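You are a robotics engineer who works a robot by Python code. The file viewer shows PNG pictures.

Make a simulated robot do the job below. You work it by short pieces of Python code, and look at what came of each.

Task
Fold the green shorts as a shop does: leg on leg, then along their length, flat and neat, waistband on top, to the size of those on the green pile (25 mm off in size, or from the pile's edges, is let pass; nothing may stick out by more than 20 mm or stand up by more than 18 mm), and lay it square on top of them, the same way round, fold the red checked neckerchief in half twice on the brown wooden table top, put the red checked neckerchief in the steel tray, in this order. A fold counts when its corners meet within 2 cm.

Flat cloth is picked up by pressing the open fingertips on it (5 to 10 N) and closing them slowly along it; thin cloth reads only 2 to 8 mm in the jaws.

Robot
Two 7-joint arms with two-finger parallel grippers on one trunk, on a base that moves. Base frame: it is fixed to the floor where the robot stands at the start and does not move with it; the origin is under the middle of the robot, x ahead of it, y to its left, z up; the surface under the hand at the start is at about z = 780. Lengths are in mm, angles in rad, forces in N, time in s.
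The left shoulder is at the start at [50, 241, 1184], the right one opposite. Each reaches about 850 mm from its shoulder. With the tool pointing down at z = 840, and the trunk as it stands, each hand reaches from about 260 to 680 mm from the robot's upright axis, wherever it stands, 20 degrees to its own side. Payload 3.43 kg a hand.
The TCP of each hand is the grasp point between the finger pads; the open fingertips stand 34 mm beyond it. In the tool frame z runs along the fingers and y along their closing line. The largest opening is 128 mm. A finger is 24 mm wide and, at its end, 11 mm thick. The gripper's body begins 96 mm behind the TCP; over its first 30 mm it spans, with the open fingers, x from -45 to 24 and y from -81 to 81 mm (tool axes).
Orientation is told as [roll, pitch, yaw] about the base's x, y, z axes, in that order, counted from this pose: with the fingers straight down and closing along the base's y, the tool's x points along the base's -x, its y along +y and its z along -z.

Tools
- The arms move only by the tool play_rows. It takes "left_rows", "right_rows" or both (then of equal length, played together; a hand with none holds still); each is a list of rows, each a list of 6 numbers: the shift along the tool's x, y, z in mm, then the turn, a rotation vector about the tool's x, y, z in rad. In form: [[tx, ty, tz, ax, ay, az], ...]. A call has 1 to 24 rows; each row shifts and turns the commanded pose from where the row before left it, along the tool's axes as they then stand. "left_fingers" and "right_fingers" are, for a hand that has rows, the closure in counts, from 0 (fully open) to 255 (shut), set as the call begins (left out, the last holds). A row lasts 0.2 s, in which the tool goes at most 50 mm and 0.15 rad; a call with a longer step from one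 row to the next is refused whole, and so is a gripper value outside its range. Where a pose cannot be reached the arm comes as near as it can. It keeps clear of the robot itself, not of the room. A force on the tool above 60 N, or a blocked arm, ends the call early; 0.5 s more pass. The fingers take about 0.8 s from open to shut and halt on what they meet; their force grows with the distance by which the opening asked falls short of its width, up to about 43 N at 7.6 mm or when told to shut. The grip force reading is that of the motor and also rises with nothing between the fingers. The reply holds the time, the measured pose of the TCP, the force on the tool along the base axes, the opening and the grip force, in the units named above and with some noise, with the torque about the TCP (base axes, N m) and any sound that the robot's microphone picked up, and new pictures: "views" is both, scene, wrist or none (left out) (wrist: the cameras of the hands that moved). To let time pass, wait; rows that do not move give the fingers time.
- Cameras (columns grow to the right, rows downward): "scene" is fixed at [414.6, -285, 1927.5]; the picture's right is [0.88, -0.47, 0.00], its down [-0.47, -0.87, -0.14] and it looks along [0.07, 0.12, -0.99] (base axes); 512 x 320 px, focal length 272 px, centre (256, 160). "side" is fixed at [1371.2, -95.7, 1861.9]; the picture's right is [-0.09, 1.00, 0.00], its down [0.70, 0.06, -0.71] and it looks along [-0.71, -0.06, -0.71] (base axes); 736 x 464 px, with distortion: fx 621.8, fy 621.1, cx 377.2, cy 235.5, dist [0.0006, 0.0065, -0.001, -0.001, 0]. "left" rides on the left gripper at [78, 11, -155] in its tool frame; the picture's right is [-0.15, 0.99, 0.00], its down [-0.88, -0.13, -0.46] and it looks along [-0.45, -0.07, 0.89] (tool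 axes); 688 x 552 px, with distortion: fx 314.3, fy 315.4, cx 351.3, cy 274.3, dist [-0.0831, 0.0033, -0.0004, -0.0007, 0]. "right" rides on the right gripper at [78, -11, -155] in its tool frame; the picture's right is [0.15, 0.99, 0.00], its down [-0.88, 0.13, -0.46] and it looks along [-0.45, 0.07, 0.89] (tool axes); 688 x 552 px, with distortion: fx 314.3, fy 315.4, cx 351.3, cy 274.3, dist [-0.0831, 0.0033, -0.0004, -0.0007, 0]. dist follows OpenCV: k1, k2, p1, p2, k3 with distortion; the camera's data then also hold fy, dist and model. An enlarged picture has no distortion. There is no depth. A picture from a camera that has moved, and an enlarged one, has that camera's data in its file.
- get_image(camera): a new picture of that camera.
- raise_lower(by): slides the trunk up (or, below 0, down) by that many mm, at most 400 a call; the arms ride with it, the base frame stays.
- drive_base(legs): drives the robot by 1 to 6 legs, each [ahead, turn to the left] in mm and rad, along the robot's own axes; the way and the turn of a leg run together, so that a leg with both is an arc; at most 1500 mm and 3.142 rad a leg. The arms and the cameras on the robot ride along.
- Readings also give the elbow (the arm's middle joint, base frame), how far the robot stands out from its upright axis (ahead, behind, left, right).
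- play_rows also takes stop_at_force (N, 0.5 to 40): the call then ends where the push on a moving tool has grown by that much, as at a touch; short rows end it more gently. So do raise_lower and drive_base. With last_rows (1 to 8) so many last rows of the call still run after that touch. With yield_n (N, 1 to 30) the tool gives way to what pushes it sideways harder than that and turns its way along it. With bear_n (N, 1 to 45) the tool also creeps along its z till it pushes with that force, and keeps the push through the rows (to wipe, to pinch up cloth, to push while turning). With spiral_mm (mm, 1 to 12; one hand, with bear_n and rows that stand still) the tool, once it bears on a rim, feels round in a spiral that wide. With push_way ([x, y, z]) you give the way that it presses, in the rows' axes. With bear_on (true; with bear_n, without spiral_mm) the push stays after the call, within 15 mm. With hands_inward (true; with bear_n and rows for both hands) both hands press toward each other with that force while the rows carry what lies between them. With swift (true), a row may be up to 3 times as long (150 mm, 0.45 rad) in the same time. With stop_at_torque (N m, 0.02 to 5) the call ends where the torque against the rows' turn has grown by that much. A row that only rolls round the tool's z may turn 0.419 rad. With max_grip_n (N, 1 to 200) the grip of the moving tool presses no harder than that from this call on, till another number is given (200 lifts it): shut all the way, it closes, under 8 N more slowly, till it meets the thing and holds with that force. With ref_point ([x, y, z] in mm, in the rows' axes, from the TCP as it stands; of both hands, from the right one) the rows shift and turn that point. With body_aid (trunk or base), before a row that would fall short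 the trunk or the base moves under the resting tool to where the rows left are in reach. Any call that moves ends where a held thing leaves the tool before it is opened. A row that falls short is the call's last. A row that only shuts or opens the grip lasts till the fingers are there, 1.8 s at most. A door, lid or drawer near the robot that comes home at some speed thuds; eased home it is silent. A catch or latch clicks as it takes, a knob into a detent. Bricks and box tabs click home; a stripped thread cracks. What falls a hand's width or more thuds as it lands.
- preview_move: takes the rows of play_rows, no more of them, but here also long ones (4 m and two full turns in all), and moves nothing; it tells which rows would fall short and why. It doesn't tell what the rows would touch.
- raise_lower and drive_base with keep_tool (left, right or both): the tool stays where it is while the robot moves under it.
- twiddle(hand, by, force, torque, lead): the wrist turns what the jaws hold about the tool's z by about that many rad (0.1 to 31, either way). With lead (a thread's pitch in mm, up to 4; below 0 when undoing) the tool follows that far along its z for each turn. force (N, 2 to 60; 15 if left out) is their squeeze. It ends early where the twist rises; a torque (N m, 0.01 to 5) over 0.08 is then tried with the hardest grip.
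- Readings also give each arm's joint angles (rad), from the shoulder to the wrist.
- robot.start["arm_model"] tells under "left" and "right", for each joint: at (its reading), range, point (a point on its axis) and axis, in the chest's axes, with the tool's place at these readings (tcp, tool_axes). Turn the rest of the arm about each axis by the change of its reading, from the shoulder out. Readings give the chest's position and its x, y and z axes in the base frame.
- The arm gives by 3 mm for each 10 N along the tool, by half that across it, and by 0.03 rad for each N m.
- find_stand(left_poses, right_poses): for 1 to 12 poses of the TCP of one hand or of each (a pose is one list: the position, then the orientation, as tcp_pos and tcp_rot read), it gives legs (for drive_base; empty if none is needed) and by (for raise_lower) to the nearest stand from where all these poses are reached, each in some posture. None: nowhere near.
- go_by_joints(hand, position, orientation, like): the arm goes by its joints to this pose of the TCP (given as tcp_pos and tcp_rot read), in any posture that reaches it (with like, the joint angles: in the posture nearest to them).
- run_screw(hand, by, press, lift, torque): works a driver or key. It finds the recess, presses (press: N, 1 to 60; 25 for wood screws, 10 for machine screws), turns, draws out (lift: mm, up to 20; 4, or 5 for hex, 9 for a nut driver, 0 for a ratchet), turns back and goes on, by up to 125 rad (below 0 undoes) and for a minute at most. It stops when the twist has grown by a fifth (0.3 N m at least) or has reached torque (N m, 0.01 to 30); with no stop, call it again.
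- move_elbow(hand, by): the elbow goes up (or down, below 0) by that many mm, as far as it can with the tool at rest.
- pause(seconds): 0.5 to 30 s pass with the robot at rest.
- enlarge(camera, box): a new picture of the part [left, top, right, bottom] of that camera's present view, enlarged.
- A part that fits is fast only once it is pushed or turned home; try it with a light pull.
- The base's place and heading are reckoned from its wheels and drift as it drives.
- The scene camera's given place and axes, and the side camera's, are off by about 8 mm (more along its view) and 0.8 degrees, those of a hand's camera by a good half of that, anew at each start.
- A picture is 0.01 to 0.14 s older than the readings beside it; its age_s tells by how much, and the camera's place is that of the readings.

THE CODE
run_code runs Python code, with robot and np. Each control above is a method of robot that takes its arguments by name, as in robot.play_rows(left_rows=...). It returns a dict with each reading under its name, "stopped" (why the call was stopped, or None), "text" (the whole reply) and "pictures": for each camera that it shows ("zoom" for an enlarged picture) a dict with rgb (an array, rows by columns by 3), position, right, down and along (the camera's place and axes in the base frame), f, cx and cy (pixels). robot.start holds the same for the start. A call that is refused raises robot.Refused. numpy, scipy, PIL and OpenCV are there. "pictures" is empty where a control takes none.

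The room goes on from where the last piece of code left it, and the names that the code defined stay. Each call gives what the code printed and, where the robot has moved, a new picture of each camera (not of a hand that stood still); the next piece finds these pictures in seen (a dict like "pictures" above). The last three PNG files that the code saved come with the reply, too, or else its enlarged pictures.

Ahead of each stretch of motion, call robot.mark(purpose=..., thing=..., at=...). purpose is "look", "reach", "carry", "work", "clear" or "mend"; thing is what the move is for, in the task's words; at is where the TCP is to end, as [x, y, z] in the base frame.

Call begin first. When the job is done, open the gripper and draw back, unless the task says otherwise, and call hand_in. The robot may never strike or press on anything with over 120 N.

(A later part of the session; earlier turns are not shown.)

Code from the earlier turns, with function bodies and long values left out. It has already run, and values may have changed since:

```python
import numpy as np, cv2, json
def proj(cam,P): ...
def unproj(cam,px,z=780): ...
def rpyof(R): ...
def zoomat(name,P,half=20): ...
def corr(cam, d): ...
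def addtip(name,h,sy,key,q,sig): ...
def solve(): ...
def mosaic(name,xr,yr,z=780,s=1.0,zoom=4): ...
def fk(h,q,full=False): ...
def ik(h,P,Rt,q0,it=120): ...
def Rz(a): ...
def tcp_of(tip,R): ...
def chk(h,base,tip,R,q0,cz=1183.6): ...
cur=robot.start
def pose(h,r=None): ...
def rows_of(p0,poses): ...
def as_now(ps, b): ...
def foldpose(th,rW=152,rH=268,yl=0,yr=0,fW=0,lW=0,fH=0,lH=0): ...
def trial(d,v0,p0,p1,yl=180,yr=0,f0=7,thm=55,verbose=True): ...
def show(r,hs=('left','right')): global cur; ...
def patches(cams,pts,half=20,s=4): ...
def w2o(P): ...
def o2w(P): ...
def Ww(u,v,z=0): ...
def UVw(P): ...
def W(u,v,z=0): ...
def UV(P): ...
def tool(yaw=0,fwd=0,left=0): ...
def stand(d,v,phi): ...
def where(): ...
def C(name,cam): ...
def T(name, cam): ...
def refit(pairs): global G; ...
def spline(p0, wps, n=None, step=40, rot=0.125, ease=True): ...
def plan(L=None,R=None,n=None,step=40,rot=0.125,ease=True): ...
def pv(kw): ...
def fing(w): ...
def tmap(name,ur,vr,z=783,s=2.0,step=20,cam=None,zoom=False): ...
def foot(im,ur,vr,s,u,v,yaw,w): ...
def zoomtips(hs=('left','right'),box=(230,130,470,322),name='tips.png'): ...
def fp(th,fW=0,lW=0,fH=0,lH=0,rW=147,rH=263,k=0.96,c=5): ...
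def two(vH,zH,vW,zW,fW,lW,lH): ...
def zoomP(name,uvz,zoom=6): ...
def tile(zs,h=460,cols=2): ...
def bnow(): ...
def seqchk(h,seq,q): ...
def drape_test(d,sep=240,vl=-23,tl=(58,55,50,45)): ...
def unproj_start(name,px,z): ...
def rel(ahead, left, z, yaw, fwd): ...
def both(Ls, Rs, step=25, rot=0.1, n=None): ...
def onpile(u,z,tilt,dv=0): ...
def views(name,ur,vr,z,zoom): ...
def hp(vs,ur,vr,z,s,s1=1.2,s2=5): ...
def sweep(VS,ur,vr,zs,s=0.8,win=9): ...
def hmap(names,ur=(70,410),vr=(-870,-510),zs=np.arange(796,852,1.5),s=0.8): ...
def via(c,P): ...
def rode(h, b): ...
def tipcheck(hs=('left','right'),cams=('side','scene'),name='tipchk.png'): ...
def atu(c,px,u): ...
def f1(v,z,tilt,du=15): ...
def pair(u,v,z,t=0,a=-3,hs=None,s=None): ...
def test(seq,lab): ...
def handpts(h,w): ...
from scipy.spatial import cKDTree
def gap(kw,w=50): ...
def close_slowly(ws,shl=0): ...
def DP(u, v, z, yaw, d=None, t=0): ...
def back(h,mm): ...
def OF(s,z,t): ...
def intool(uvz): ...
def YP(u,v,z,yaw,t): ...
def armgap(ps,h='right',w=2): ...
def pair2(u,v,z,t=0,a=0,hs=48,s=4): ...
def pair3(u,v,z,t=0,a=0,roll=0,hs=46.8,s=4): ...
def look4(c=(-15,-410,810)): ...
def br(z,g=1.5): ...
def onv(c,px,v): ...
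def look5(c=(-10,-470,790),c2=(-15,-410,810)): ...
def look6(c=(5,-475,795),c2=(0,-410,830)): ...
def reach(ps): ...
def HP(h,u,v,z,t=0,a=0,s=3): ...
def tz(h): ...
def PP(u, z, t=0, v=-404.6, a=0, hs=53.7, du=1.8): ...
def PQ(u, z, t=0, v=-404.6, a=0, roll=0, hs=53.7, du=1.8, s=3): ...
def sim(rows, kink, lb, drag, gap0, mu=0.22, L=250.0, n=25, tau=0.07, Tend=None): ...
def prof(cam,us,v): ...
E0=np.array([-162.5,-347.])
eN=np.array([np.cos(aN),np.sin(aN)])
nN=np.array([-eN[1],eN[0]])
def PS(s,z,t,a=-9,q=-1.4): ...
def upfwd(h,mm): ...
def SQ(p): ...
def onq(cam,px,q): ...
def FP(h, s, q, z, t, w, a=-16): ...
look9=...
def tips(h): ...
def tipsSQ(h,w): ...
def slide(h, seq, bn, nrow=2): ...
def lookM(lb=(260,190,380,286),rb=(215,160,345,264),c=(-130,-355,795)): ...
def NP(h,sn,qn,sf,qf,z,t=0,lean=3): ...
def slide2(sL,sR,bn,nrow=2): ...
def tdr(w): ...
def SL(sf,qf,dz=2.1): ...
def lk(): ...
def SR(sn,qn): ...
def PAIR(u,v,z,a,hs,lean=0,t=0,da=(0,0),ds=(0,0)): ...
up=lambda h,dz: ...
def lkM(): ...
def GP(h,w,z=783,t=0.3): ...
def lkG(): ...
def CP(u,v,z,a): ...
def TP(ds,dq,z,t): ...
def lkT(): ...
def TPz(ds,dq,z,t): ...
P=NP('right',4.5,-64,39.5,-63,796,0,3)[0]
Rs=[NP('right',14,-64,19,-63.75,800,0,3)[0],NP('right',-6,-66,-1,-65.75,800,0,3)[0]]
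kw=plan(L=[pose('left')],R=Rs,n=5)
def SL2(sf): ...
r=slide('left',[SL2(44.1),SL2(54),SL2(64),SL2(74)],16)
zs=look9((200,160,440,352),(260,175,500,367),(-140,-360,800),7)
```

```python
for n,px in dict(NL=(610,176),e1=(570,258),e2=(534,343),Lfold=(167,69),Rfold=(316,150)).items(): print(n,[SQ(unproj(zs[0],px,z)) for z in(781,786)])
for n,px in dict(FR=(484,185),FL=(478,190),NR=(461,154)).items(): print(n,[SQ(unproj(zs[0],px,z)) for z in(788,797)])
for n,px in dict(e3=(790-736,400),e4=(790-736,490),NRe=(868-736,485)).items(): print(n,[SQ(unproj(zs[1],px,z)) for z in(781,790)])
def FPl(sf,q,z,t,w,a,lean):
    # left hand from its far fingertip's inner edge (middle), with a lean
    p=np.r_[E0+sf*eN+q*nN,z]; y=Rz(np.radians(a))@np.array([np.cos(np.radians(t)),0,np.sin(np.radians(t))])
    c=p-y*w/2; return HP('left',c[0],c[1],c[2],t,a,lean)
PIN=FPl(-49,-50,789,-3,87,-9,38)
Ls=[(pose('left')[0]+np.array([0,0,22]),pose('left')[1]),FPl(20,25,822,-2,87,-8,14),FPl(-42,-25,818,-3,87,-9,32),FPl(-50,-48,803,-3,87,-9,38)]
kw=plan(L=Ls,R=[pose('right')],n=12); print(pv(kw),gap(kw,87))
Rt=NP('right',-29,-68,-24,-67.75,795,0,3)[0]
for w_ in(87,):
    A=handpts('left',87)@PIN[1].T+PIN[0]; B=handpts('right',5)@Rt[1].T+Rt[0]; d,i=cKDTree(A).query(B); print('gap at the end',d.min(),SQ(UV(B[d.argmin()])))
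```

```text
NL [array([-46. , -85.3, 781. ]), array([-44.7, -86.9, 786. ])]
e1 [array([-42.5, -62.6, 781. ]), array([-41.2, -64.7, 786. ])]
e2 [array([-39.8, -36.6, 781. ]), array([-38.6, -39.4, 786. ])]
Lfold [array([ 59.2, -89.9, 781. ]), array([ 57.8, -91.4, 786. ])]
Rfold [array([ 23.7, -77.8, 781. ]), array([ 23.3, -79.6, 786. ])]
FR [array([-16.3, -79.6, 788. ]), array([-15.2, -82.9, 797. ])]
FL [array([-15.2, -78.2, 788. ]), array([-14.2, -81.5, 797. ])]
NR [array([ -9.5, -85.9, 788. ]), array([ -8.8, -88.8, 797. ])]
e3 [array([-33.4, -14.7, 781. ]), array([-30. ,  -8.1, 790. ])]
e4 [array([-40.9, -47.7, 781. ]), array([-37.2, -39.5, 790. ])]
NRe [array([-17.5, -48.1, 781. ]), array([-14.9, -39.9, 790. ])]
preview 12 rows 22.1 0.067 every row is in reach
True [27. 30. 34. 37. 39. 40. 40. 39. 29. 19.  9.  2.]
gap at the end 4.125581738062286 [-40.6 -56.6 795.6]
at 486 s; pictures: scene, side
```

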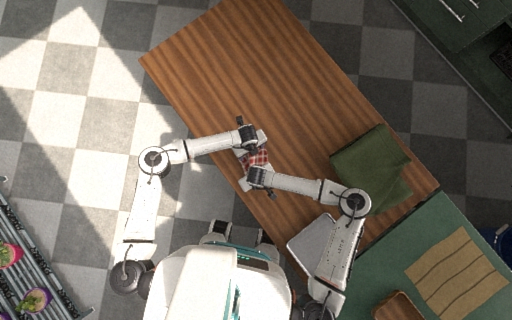

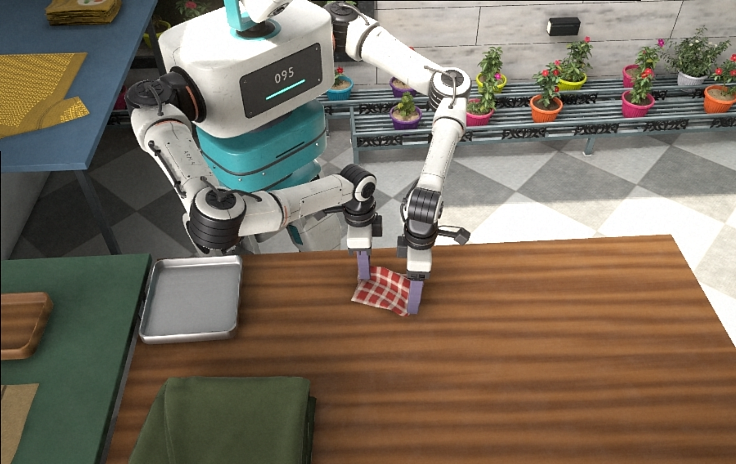

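```python
import inspect
print(cur.keys())
print(tipsSQ('right',5), tipsSQ('left',87))
```

```text
dict_keys(['stopped', 'text', 'time', 'left_tcp_pos', 'left_tcp_rot', 'left_ft_force', 'left_torque', 'left_width', 'left_gripper_force', 'left_joint angles', 'left_elbow', 'right_tcp_pos', 'right_tcp_rot', 'right_ft_force', 'right_torque', 'right_width', 'right_gripper_force', 'right_joint angles', 'right_elbow', "left joints allow a turn about the tool's z of", 'trunk travel left (down, up)', 'robot x, y, heading', 'stands out', 'chest position', 'chest axes', 'pictures'])
[array([ -5.2, -65.9, 799.2]), array([ -0.2, -65.7, 799.3])] [array([-13.5,  40.9, 782.3]), array([ 73.4,  44.7, 781.5])]
at 486 s; pictures: none, as the robot has not moved
```

```python
zs=look9((230,130,490,338),(200,130,460,338),c=(-110,-355,795),zm=5)
print(cur['text'])
```

```text
time: 485.5
left_tcp_pos: [509.6, -107.3, 815.9]
left_tcp_rot: [-0.009, -0.045, -1.553]
left_ft_force: [-2.3, -1.8, 12.0]
left_torque: [0.1, -0.01, -0.05]
left_width: 87.0
left_gripper_force: 0.0
left_joint angles: [1.391, 0.202, -1.738, 1.253, -1.63, 1.321, 1.813]
left_elbow: [225.0, -47.0, 1127.0]
right_tcp_pos: [473.7, -218.2, 833.2]
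right_tcp_rot: [-0.005, -0.049, 1.59]
right_ft_force: [3.7, -0.7, -1.3]
right_torque: [0.35, 0.85, -0.02]
right_width: 4.8
right_gripper_force: 33.5
right_joint angles: [1.457, 0.29, -1.82, 1.785, -1.782, 1.29, -2.349]
right_elbow: [668.0, -445.0, 1146.0]
left joints allow a turn about the tool's z of: [4.712, -1.222]
trunk travel left (down, up): [-355.0, 46.0]
robot x, y, heading: [199.0, -501.5, 0.837]
stands out: [590.0, 280.0, 350.0, 370.0]
chest position: [202.0, -499.5, 1185.4]
chest axes: [[0.666, 0.746, 0.001], [-0.746, 0.666, 0.0001], [-0.0006, -0.0008, 1.0]]
at 486 s; pictures: now.png
```

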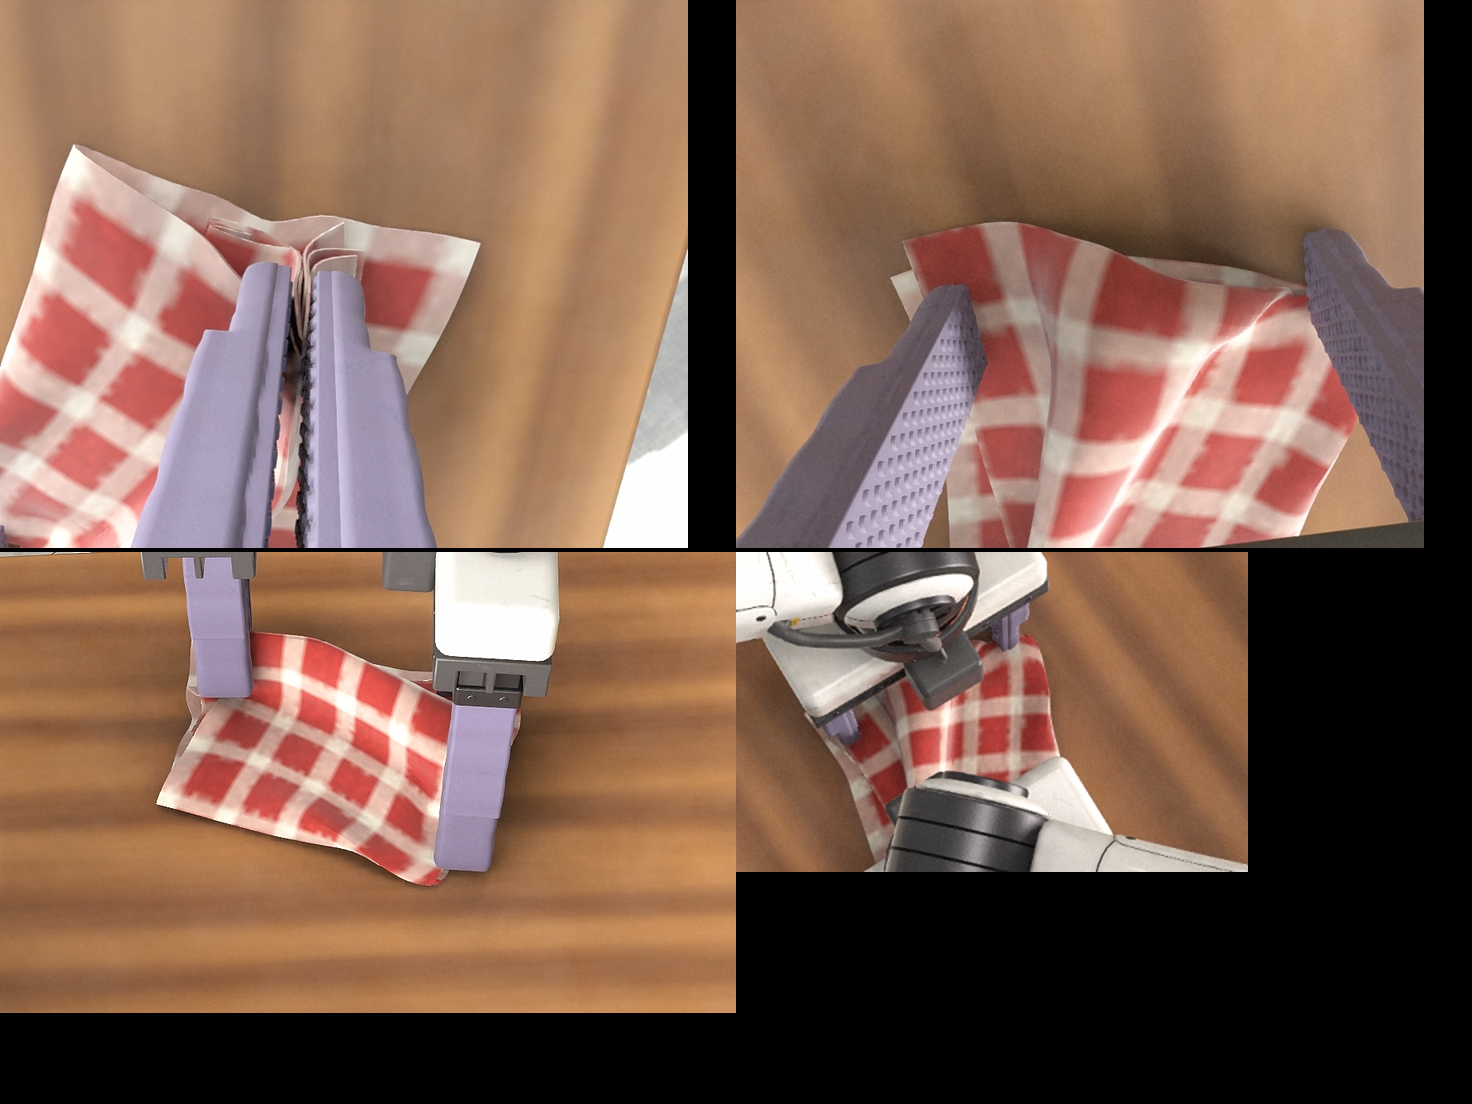

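```python
cl=robot.get_image(camera='left')['pictures']['left']; cr=robot.get_image(camera='right')['pictures']['right']
import cv2
from PIL import Image
def PS(s,q,z): 
    uv=E0+s*eN+q*nN
    return W(uv[0],uv[1],z)
def grid(c,ss,qs,z=781,sc=2):
    im=cv2.resize(c['rgb'],None,fx=sc,fy=sc,interpolation=cv2.INTER_CUBIC).copy()
    for s in ss:
        for q in qs:
            p=np.array(proj(c,PS(s,q,z))).ravel()*sc
            if 0<=p[0]<im.shape[1] and 0<=p[1]<im.shape[0]:
                cv2.circle(im,(int(p[0]),int(p[1])),2,(0,0,255),-1)
                cv2.putText(im,f'{s},{q}',(int(p[0])+3,int(p[1])-3),cv2.FONT_HERSHEY_SIMPLEX,0.35,(0,0,160),1,cv2.LINE_AA)
    return im
a=grid(cl,range(-60,100,20),range(-100,80,20)); b=grid(cr,range(-60,100,20),range(-100,80,20))
Image.fromarray(a).save('gl.png'); Image.fromarray(b).save('gr.png')
```

```text
at 486 s; pictures: gl.png, gr.png
```

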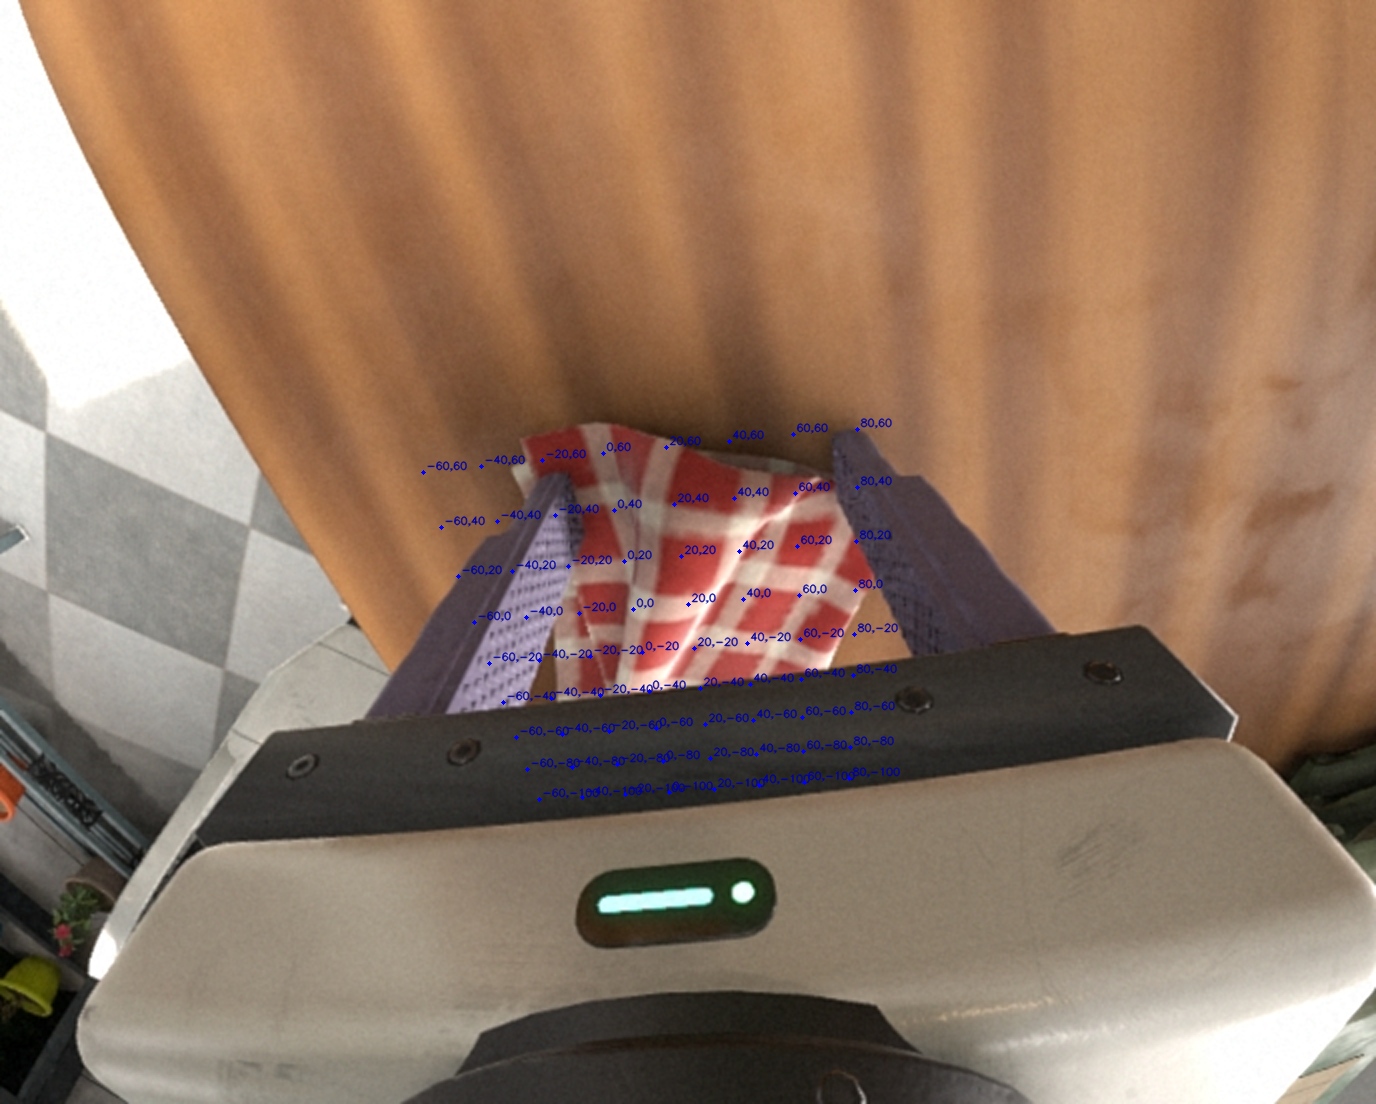

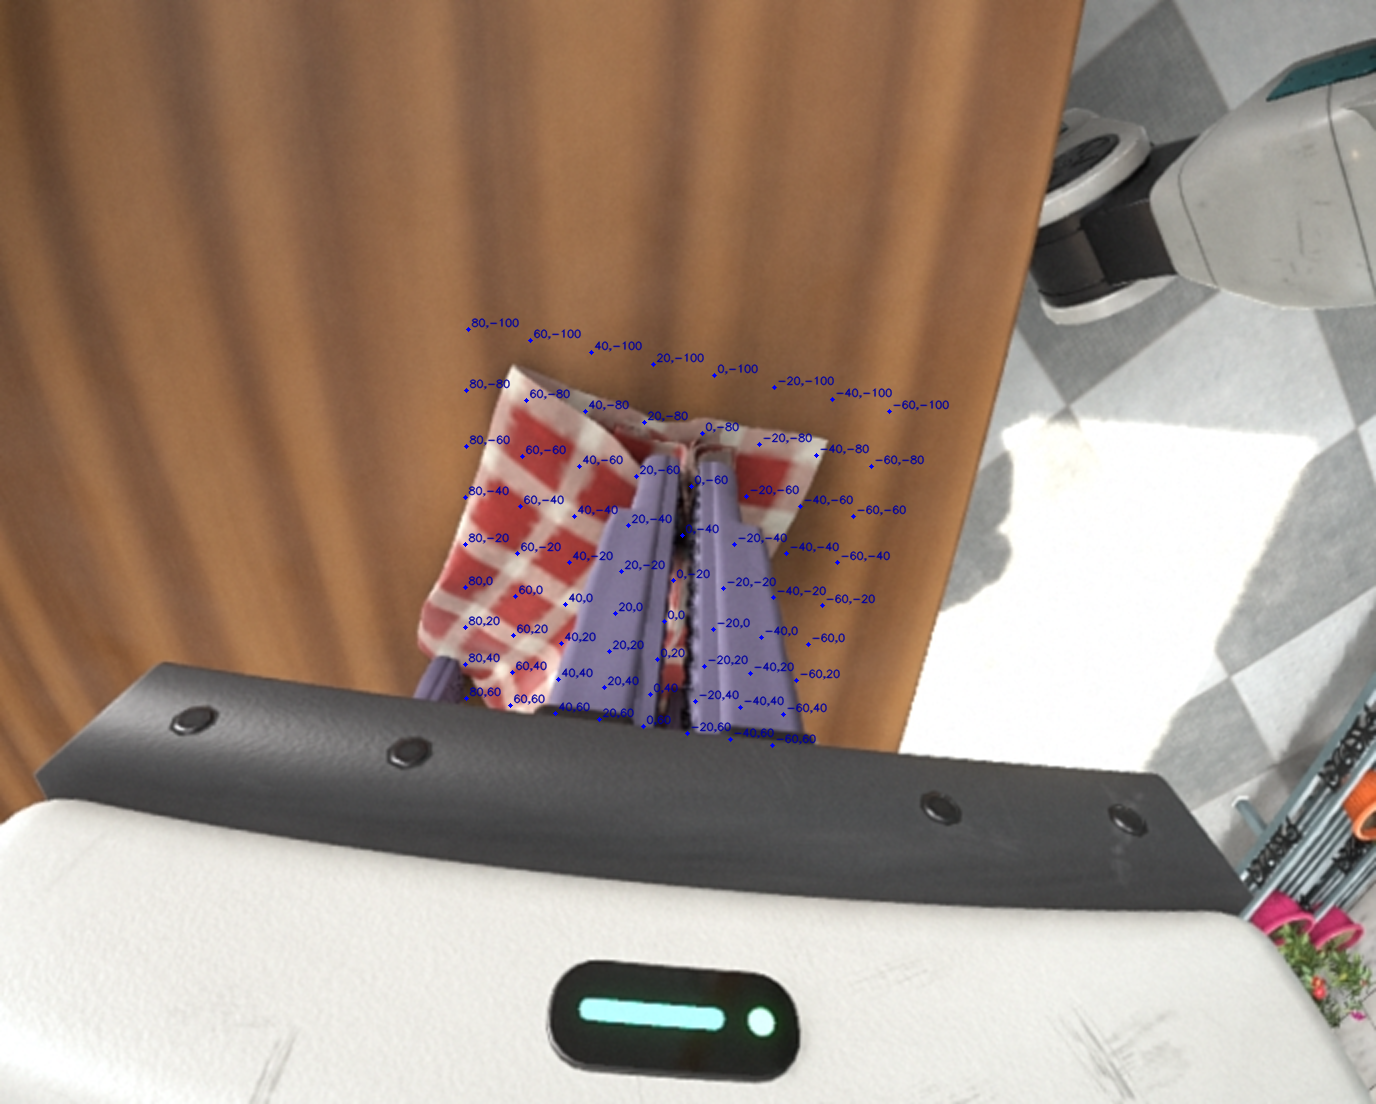

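```python
pl=pose('left'); pr=pose('right')
print(pl, type(pl))
def up(p,dz):
    return (p[0]+np.array([0,0,dz]),p[1])
for q_,ln in [(-37,38),(-37,42),(-32,38),(-40,45)]:
    P=FPl(-43,q_,800,-3,87,-9,ln)
    Ls=[up(pl,16),FPl(20,15,812,-2,87,-8,18),FPl(-35,q_+12,810,-3,87,-9,ln-5),P]
    kw=both(Ls,None)
    print(q_,ln,len(kw['left_rows']),gap(kw,87)); 
    pv(kw)
```

```text
(array([ 509.6, -107.3,  815.9]), array([[-0.02,  1.  , -0.01],
       [ 1.  ,  0.02, -0.05],
       [-0.04, -0.01, -1.  ]])) <class 'tuple'>
Traceback (most recent call last):
  File "code261", line 9, in <module>
    kw=both(Ls,None)
  File "code42", line 19, in both
    n=n or max(spline(pose('left'),Ls,None,step,rot),spline(pose('right'),Rs,None,step,rot))
                                                     ~~~~~~^^^^^^^^^^^^^^^^^^^^^^^^^^^^^^^^
  File "code14", line 36, in spline
    ps=[p0]+list(wps); P=np.array([p for p,_ in ps]); Rs=Rot.from_matrix(np.array([R for _,R in ps]))
            ~~~~^^^^^
TypeError: 'NoneType' object is not iterable
at 486 s; pictures: none, as the robot has not moved
```

```python
for q_,ln in [(-37,38),(-37,42),(-32,38),(-40,45)]:
    P=FPl(-43,q_,800,-3,87,-9,ln)
    Ls=[up(pl,16),FPl(20,15,812,-2,87,-8,18),FPl(-35,q_+12,810,-3,87,-9,ln-5),P]
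    kw=plan(L=Ls)
    print(q_,ln,type(kw),len(kw['left_rows']));
    try: print(gap(kw,87))
    except Exception as e:
        kw2=dict(kw); kw2['right_rows']=[[0]*6]*len(kw['left_rows']); print('g',gap(kw2,87))
    print(pv(kw))
```

```text
-37 38 <class 'dict'> 7
g [30. 35. 37. 39. 33. 19.  9.]
preview 7 rows 29.2 0.112 every row is in reach
True
-37 42 <class 'dict'> 8
g [29. 35. 37. 39. 41. 30. 20. 10.]
preview 8 rows 27.5 0.108 every row is in reach
True
-32 38 <class 'dict'> 7
g [30. 35. 37. 40. 36. 24. 14.]
preview 7 rows 29.2 0.112 every row is in reach
True
-40 45 <class 'dict'> 8
g [30. 35. 37. 41. 39. 28. 17.  7.]
preview 8 rows 29.4 0.115 every row is in reach
True
at 486 s; pictures: scene, side
```

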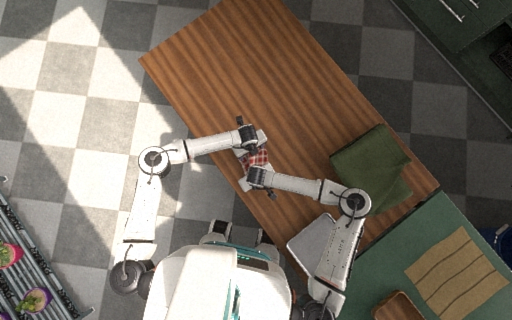

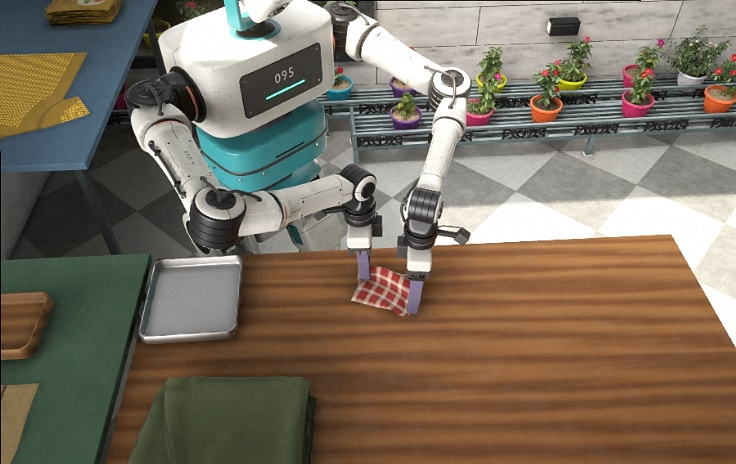

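```python
P=FPl(-41,-31,800,-3,87,-9,36)
robot.mark(purpose='mend',thing='red checked neckerchief',at=[float(x) for x in P[0]])
kw=plan(L=[up(pose('left'),16)],n=2); r=robot.play_rows(**kw); show(r)
Ls=[FPl(30,20,808,-2,87,-8,15),FPl(-33,-18,810,-3,87,-9,31),P]
kw=plan(L=Ls,n=8); kw2=dict(kw); kw2['right_rows']=[[0]*6]*len(kw['left_rows']); g=gap(kw2,87); print(g)
assert g.min()>10 and pv(kw)
r=robot.play_rows(**kw); show(r)
print(tipsSQ('left',87),tipsSQ('right',5))
zs=look9((230,130,490,338),(270,150,530,358),c=(-130,-375,795),zm=5)
```

```text
t 486.4 stopped None base [199.0, -501.5, 0.837] chest z 1185.3
  left tip uvz [-126.  -308.9  791.9] zaxis [-0.   -0.05 -1.  ] F [-0.8 -1.9  0.4] w 87.0 g 0.1 q [ 1.41  0.22 -1.73  1.28 -1.62  1.32  1.82]
  right tip uvz [-175.4 -411.5  799.2] zaxis [ 0.01  0.05 -1.  ] F [ 2.   0.1 -1. ] w 4.8 g 33.0 q [ 1.46  0.29 -1.82  1.79 -1.78  1.29 -2.35]
[30. 33. 35. 36. 38. 32. 23. 15.]
preview 8 rows 23.1 0.085 every row is in reach
t 488.5 stopped None base [199.0, -501.5, 0.837] chest z 1185.4
  left tip uvz [-250.7 -365.   801.8] zaxis [-0.14 -0.57 -0.81] F [ 0.4 -2.4  1. ] w 87.0 g 0.0 q [ 1.21  0.56 -1.57  1.47 -1.22  1.39  1.53]
  right tip uvz [-175.4 -411.5  799. ] zaxis [ 0.01  0.05 -1.  ] F [ 2.4 -0.7 -0.9] w 4.8 g 33.0 q [ 1.46  0.29 -1.82  1.78 -1.78  1.29 -2.35]
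[array([-127.8,  -31.6,  804. ]), array([-40.9, -31.5, 799.7])] [array([ -5.1, -65.8, 799. ]), array([ -0.1, -65.6, 799.1])]
at 488 s; pictures: scene, left, side, now.png
```

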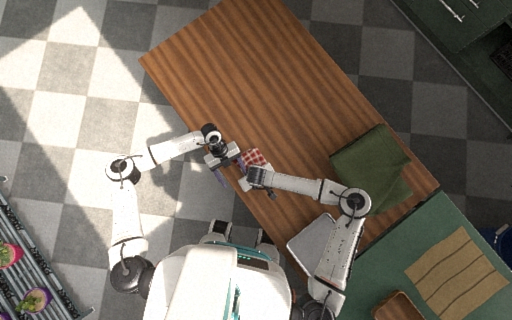

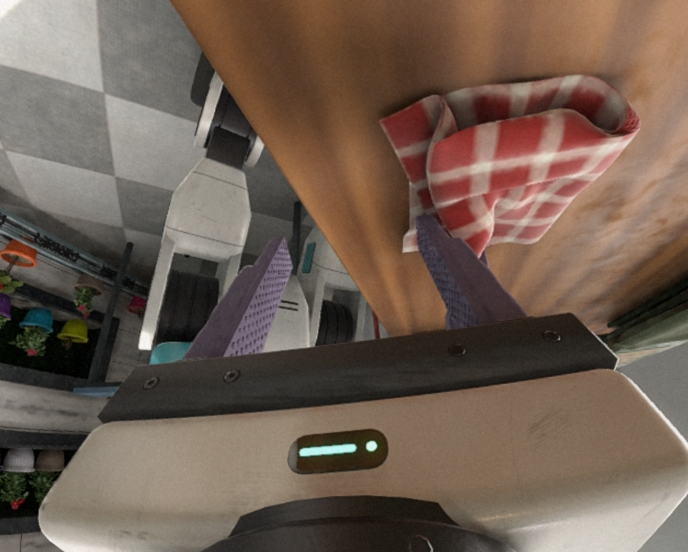

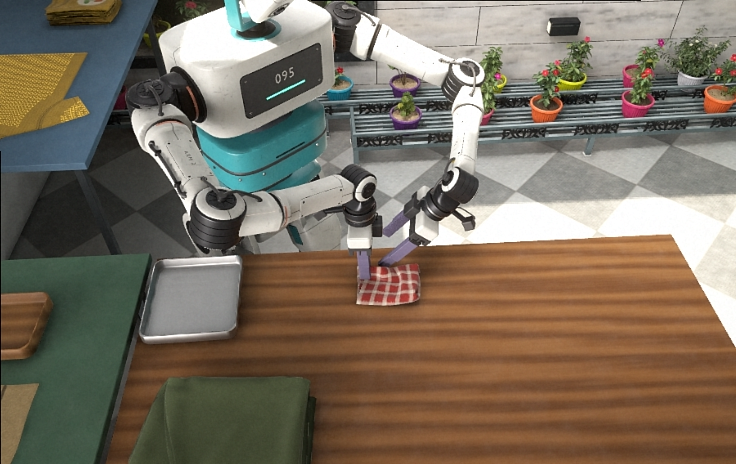

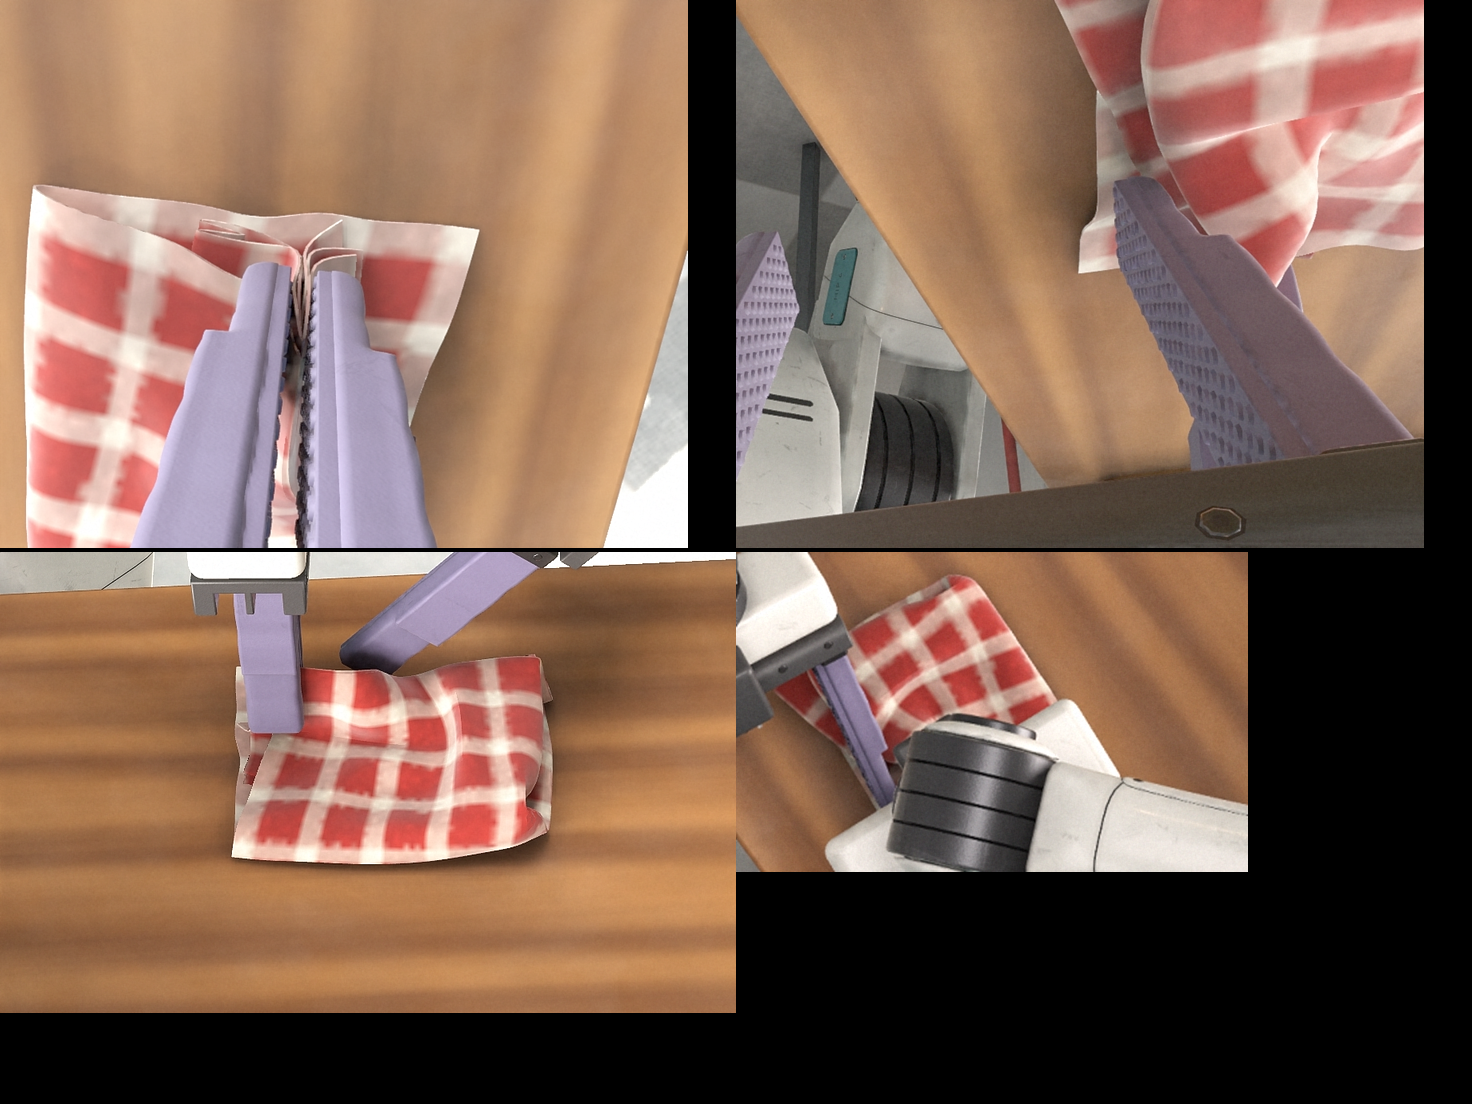

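```python
zl=robot.enlarge(camera='left',box=[360,50,660,290])['pictures']['zoom']
zr=robot.enlarge(camera='right',box=[230,160,460,344])['pictures']['zoom']
print(zl['rgb'].shape)
a=grid(zl,range(-60,120,20),range(-100,80,20)); b=grid(zr,range(-60,100,20),range(-100,80,20))
Image.fromarray(a).save('gl.png'); Image.fromarray(b).save('gr.png')
```

```text
(548, 688, 3)
at 488 s; pictures: gl.png, gr.png
```

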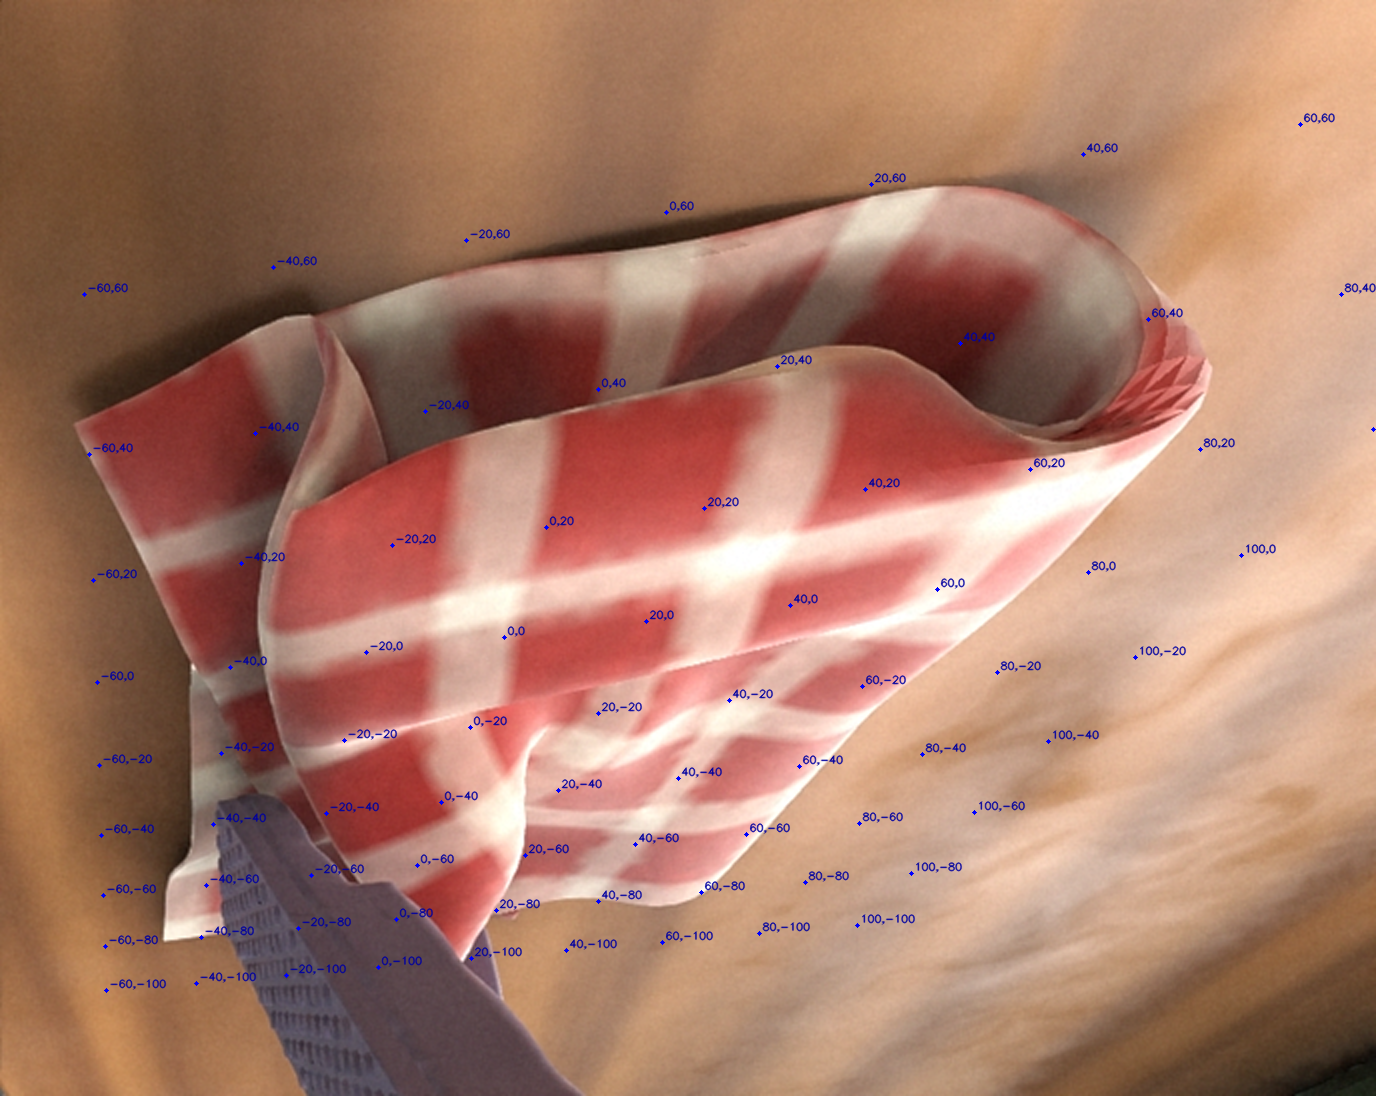

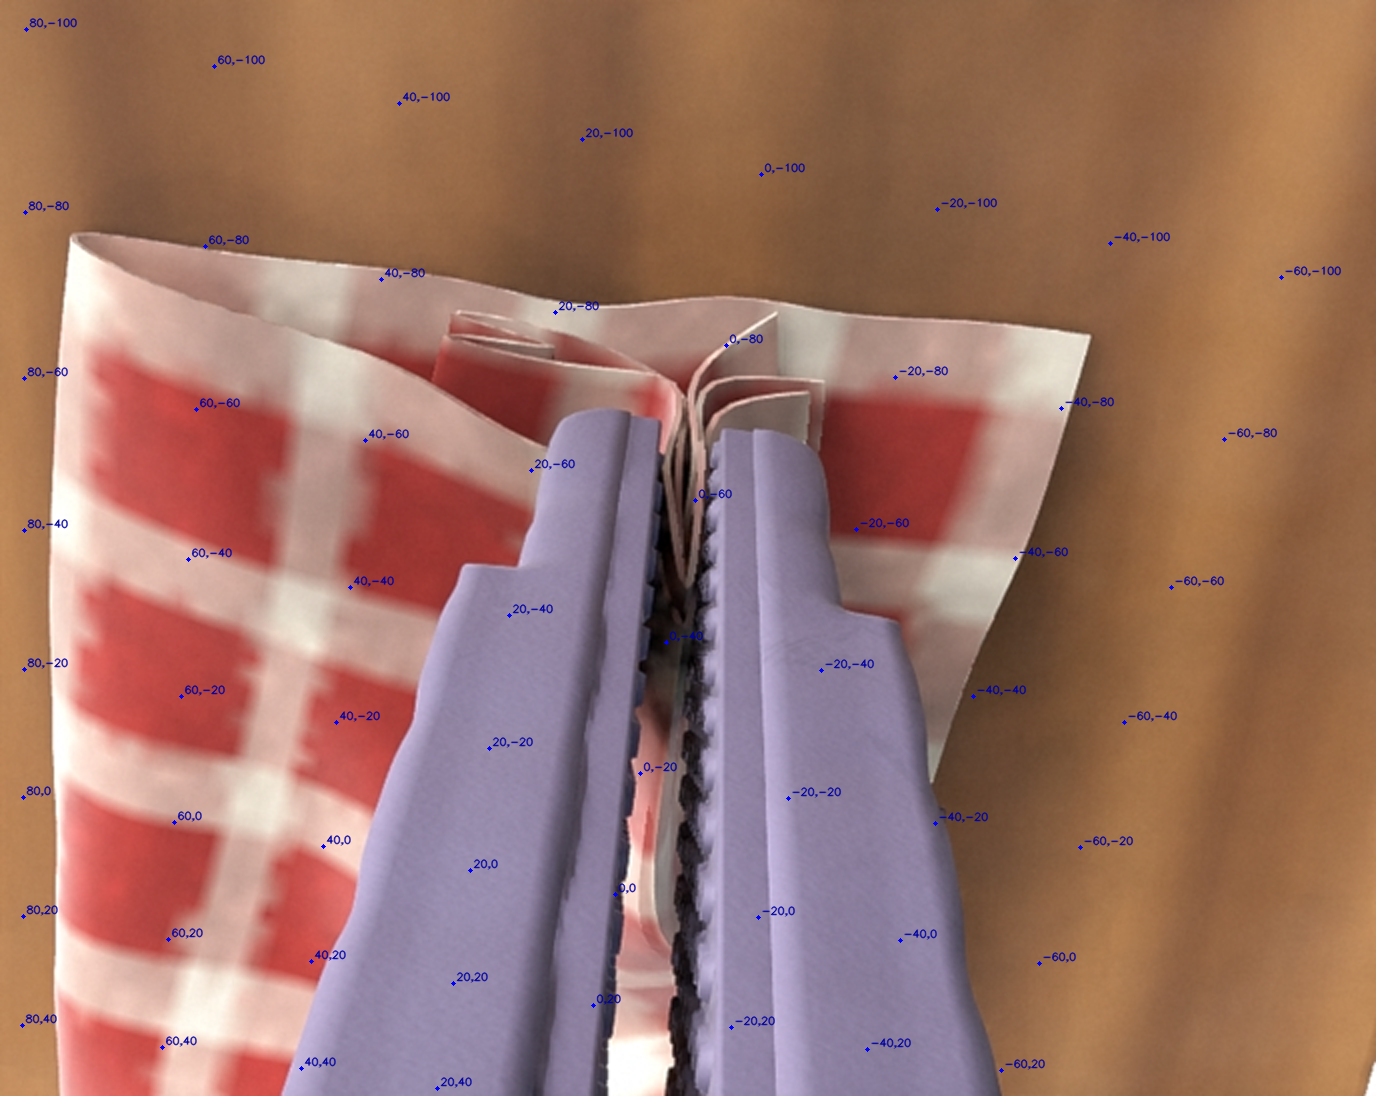

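```python
P1=FPl(-45,-35,792,-3,87,-9,36); P2=FPl(-45,-35,782,-3,87,-9,36)
robot.mark(purpose='mend',thing='red checked neckerchief',at=[float(x) for x in P2[0]])
kw=plan(L=[FPl(-45,-34,797,-3,87,-9,36),P1,P2],n=5,ease=False); kw2=dict(kw); kw2['right_rows']=[[0]*6]*len(kw['left_rows']); print(gap(kw2,87))
r=robot.play_rows(**kw,stop_at_force=9); show(r)
print(tipsSQ('left',87),tipsSQ('right',5))
def lkP(bl=(360,50,660,290),br_=(230,160,460,344)):
    return look9(br_,bl,c=(-150,-375,795),zm=5)
zs=lkP()
```

```text
[13. 11. 11. 13. 15.]
t 490.2 stopped stopped in row 5 (left hand): the force on the tool changed by as much as was asked; the commanded pose now lies on the row's line, as far along as the tool got base [199.0, -501.5, 0.837] chest z 1185.3
  left tip uvz [-255.4 -368.3  790. ] zaxis [-0.14 -0.57 -0.81] F [-1.4 -2.2  2. ] w 86.8 g 0.1 q [ 1.19  0.57 -1.58  1.48 -1.23  1.37  1.52]
  right tip uvz [-175.4 -411.6  798.9] zaxis [ 0.01  0.05 -1.  ] F [ 0.4 -1.6  0.7] w 4.8 g 33.2 q [ 1.46  0.29 -1.82  1.78 -1.78  1.29 -2.35]
[array([-131.9,  -35.5,  792. ]), array([-45. , -35.5, 788. ])] [array([ -5.1, -65.9, 798.9]), array([ -0.1, -65.7, 799. ])]
at 490 s; pictures: scene, left, side, now.png
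```

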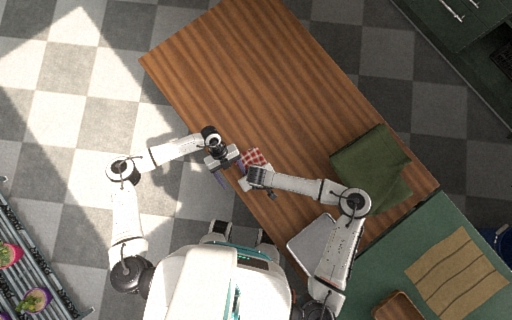

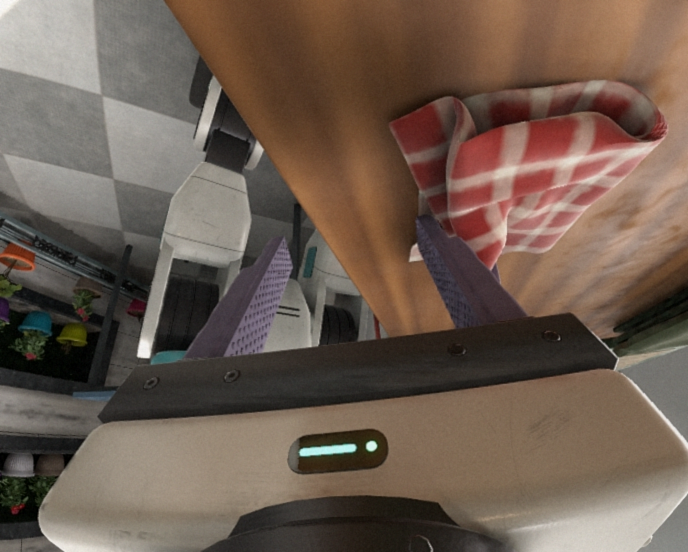

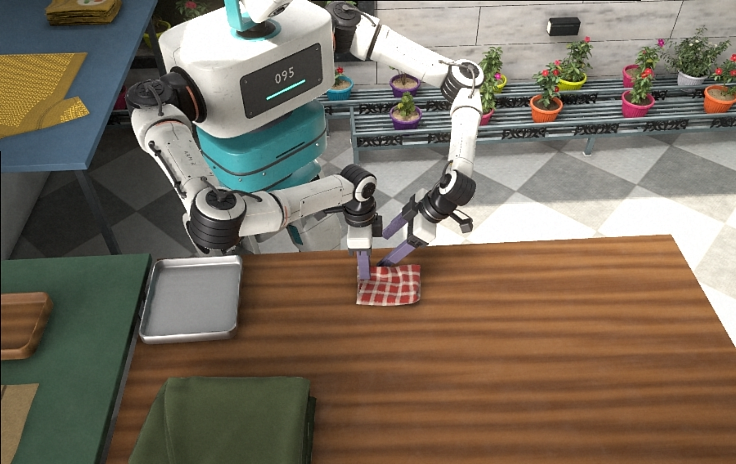

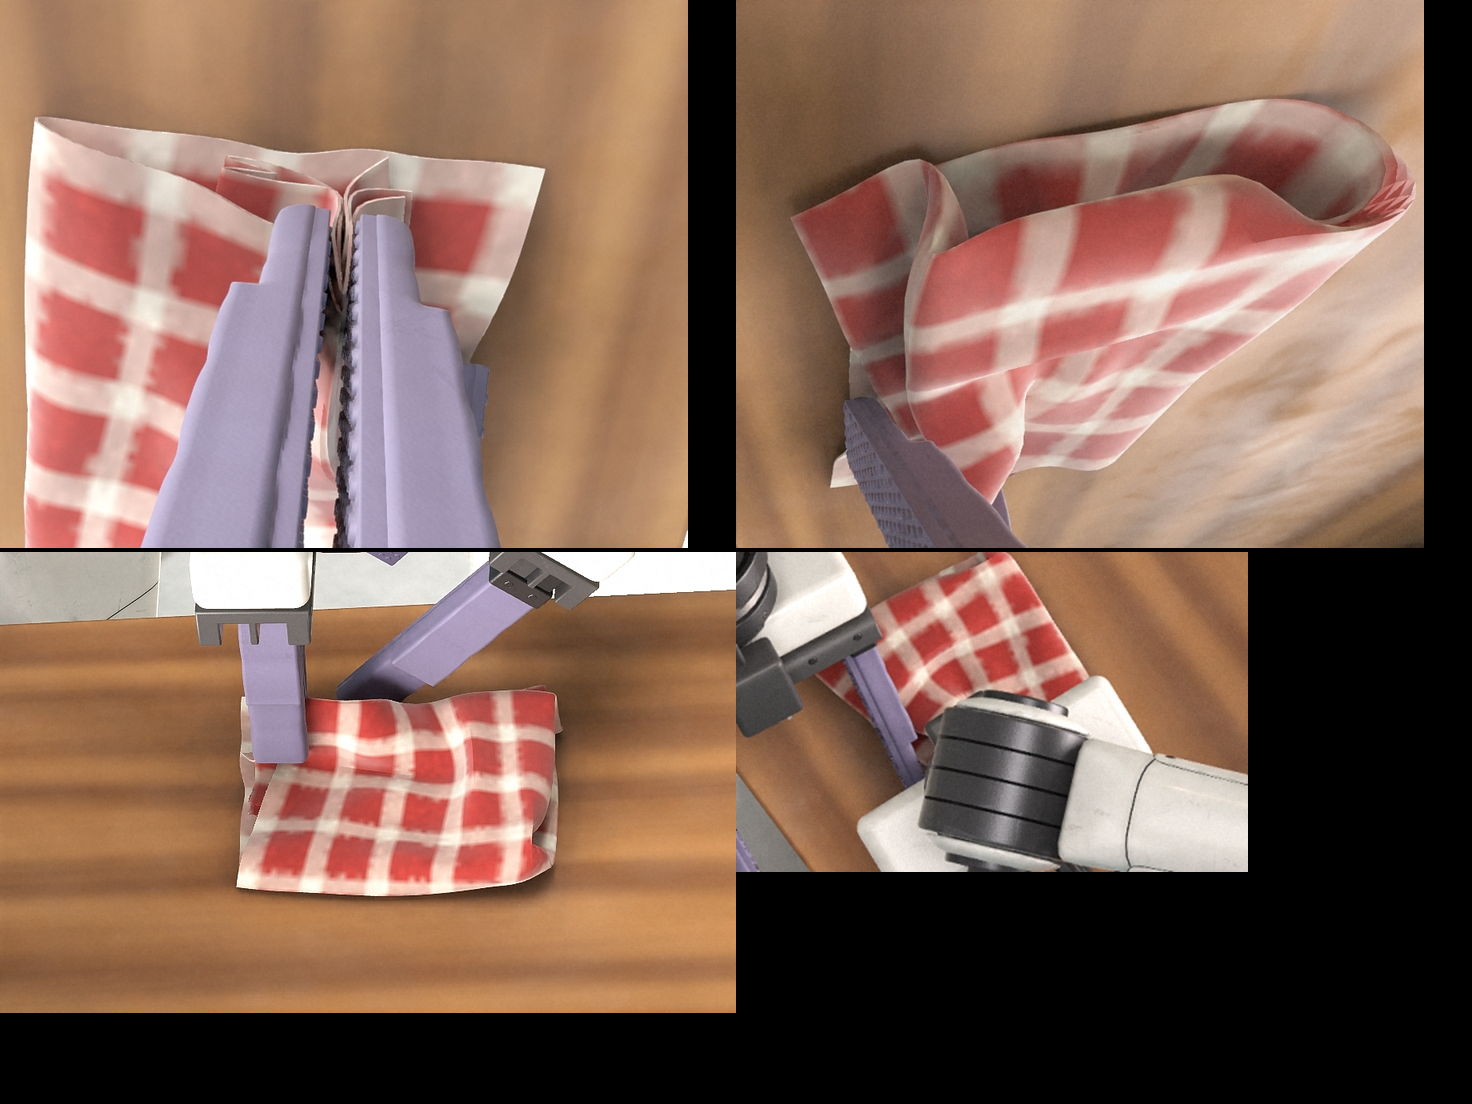

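```python
r=robot.play_rows(**plan(L=[up(pose('left'),-3.2)],n=2)); show(r)
pr=pose('right')
eW=W(*(E0+eN),0)-W(*E0,0); nW=W(*(E0+nN),0)-W(*E0,0); print(eW,nW)
def sh(p,ds=0,dq=0,dz=0): return (p[0]+ds*eW+dq*nW+np.array([0,0,dz]),p[1])
T1=sh(pr,-18,0,3)
robot.mark(purpose='mend',thing='red checked neckerchief',at=[float(x) for x in T1[0]])
kw=plan(R=[T1],n=4); kw2=dict(kw); kw2['left_rows']=[[0]*6]*len(kw['right_rows']); print(gap(kw2,87))
r=robot.play_rows(**kw); show(r)
print(tipsSQ('left',87),tipsSQ('right',5))
zs=lkP()
```

```text
t 490.8 stopped None base [199.0, -501.5, 0.839] chest z 1185.5
  left tip uvz [-254.8 -368.2  789.9] zaxis [-0.14 -0.57 -0.81] F [-2.7 -2.6  9.5] w 86.8 g 0.0 q [ 1.19  0.56 -1.58  1.47 -1.23  1.37  1.52]
  right tip uvz [-175.5 -411.5  799.1] zaxis [ 0.01  0.05 -1.  ] F [ 0.5 -1.6  0.8] w 4.8 g 33.2 q [ 1.46  0.29 -1.82  1.78 -1.78  1.29 -2.35]
[ 1.   -0.03  0.  ] [0.03 1.   0.  ]
[11. 12. 12. 12.]
t 492.0 stopped None base [199.0, -501.5, 0.837] chest z 1185.4
  left tip uvz [-254.9 -368.2  789.7] zaxis [-0.14 -0.57 -0.81] F [-2.4 -2.2  8.9] w 86.8 g 0.1 q [ 1.19  0.56 -1.58  1.48 -1.23  1.37  1.52]
  right tip uvz [-193.  -408.7  802.6] zaxis [ 0.01  0.05 -1.  ] F [ 2.7 -1.1 -1. ] w 4.8 g 33.6 q [ 1.46  0.25 -1.81  1.8  -1.78  1.31 -2.3 ]
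[array([-131.4,  -35.3,  791.5]), array([-44.5, -35.5, 787.8])] [array([-23. , -65.9, 802.6]), array([-18. , -65.6, 802.7])]
at 492 s; pictures: scene, right, side, now.png
```

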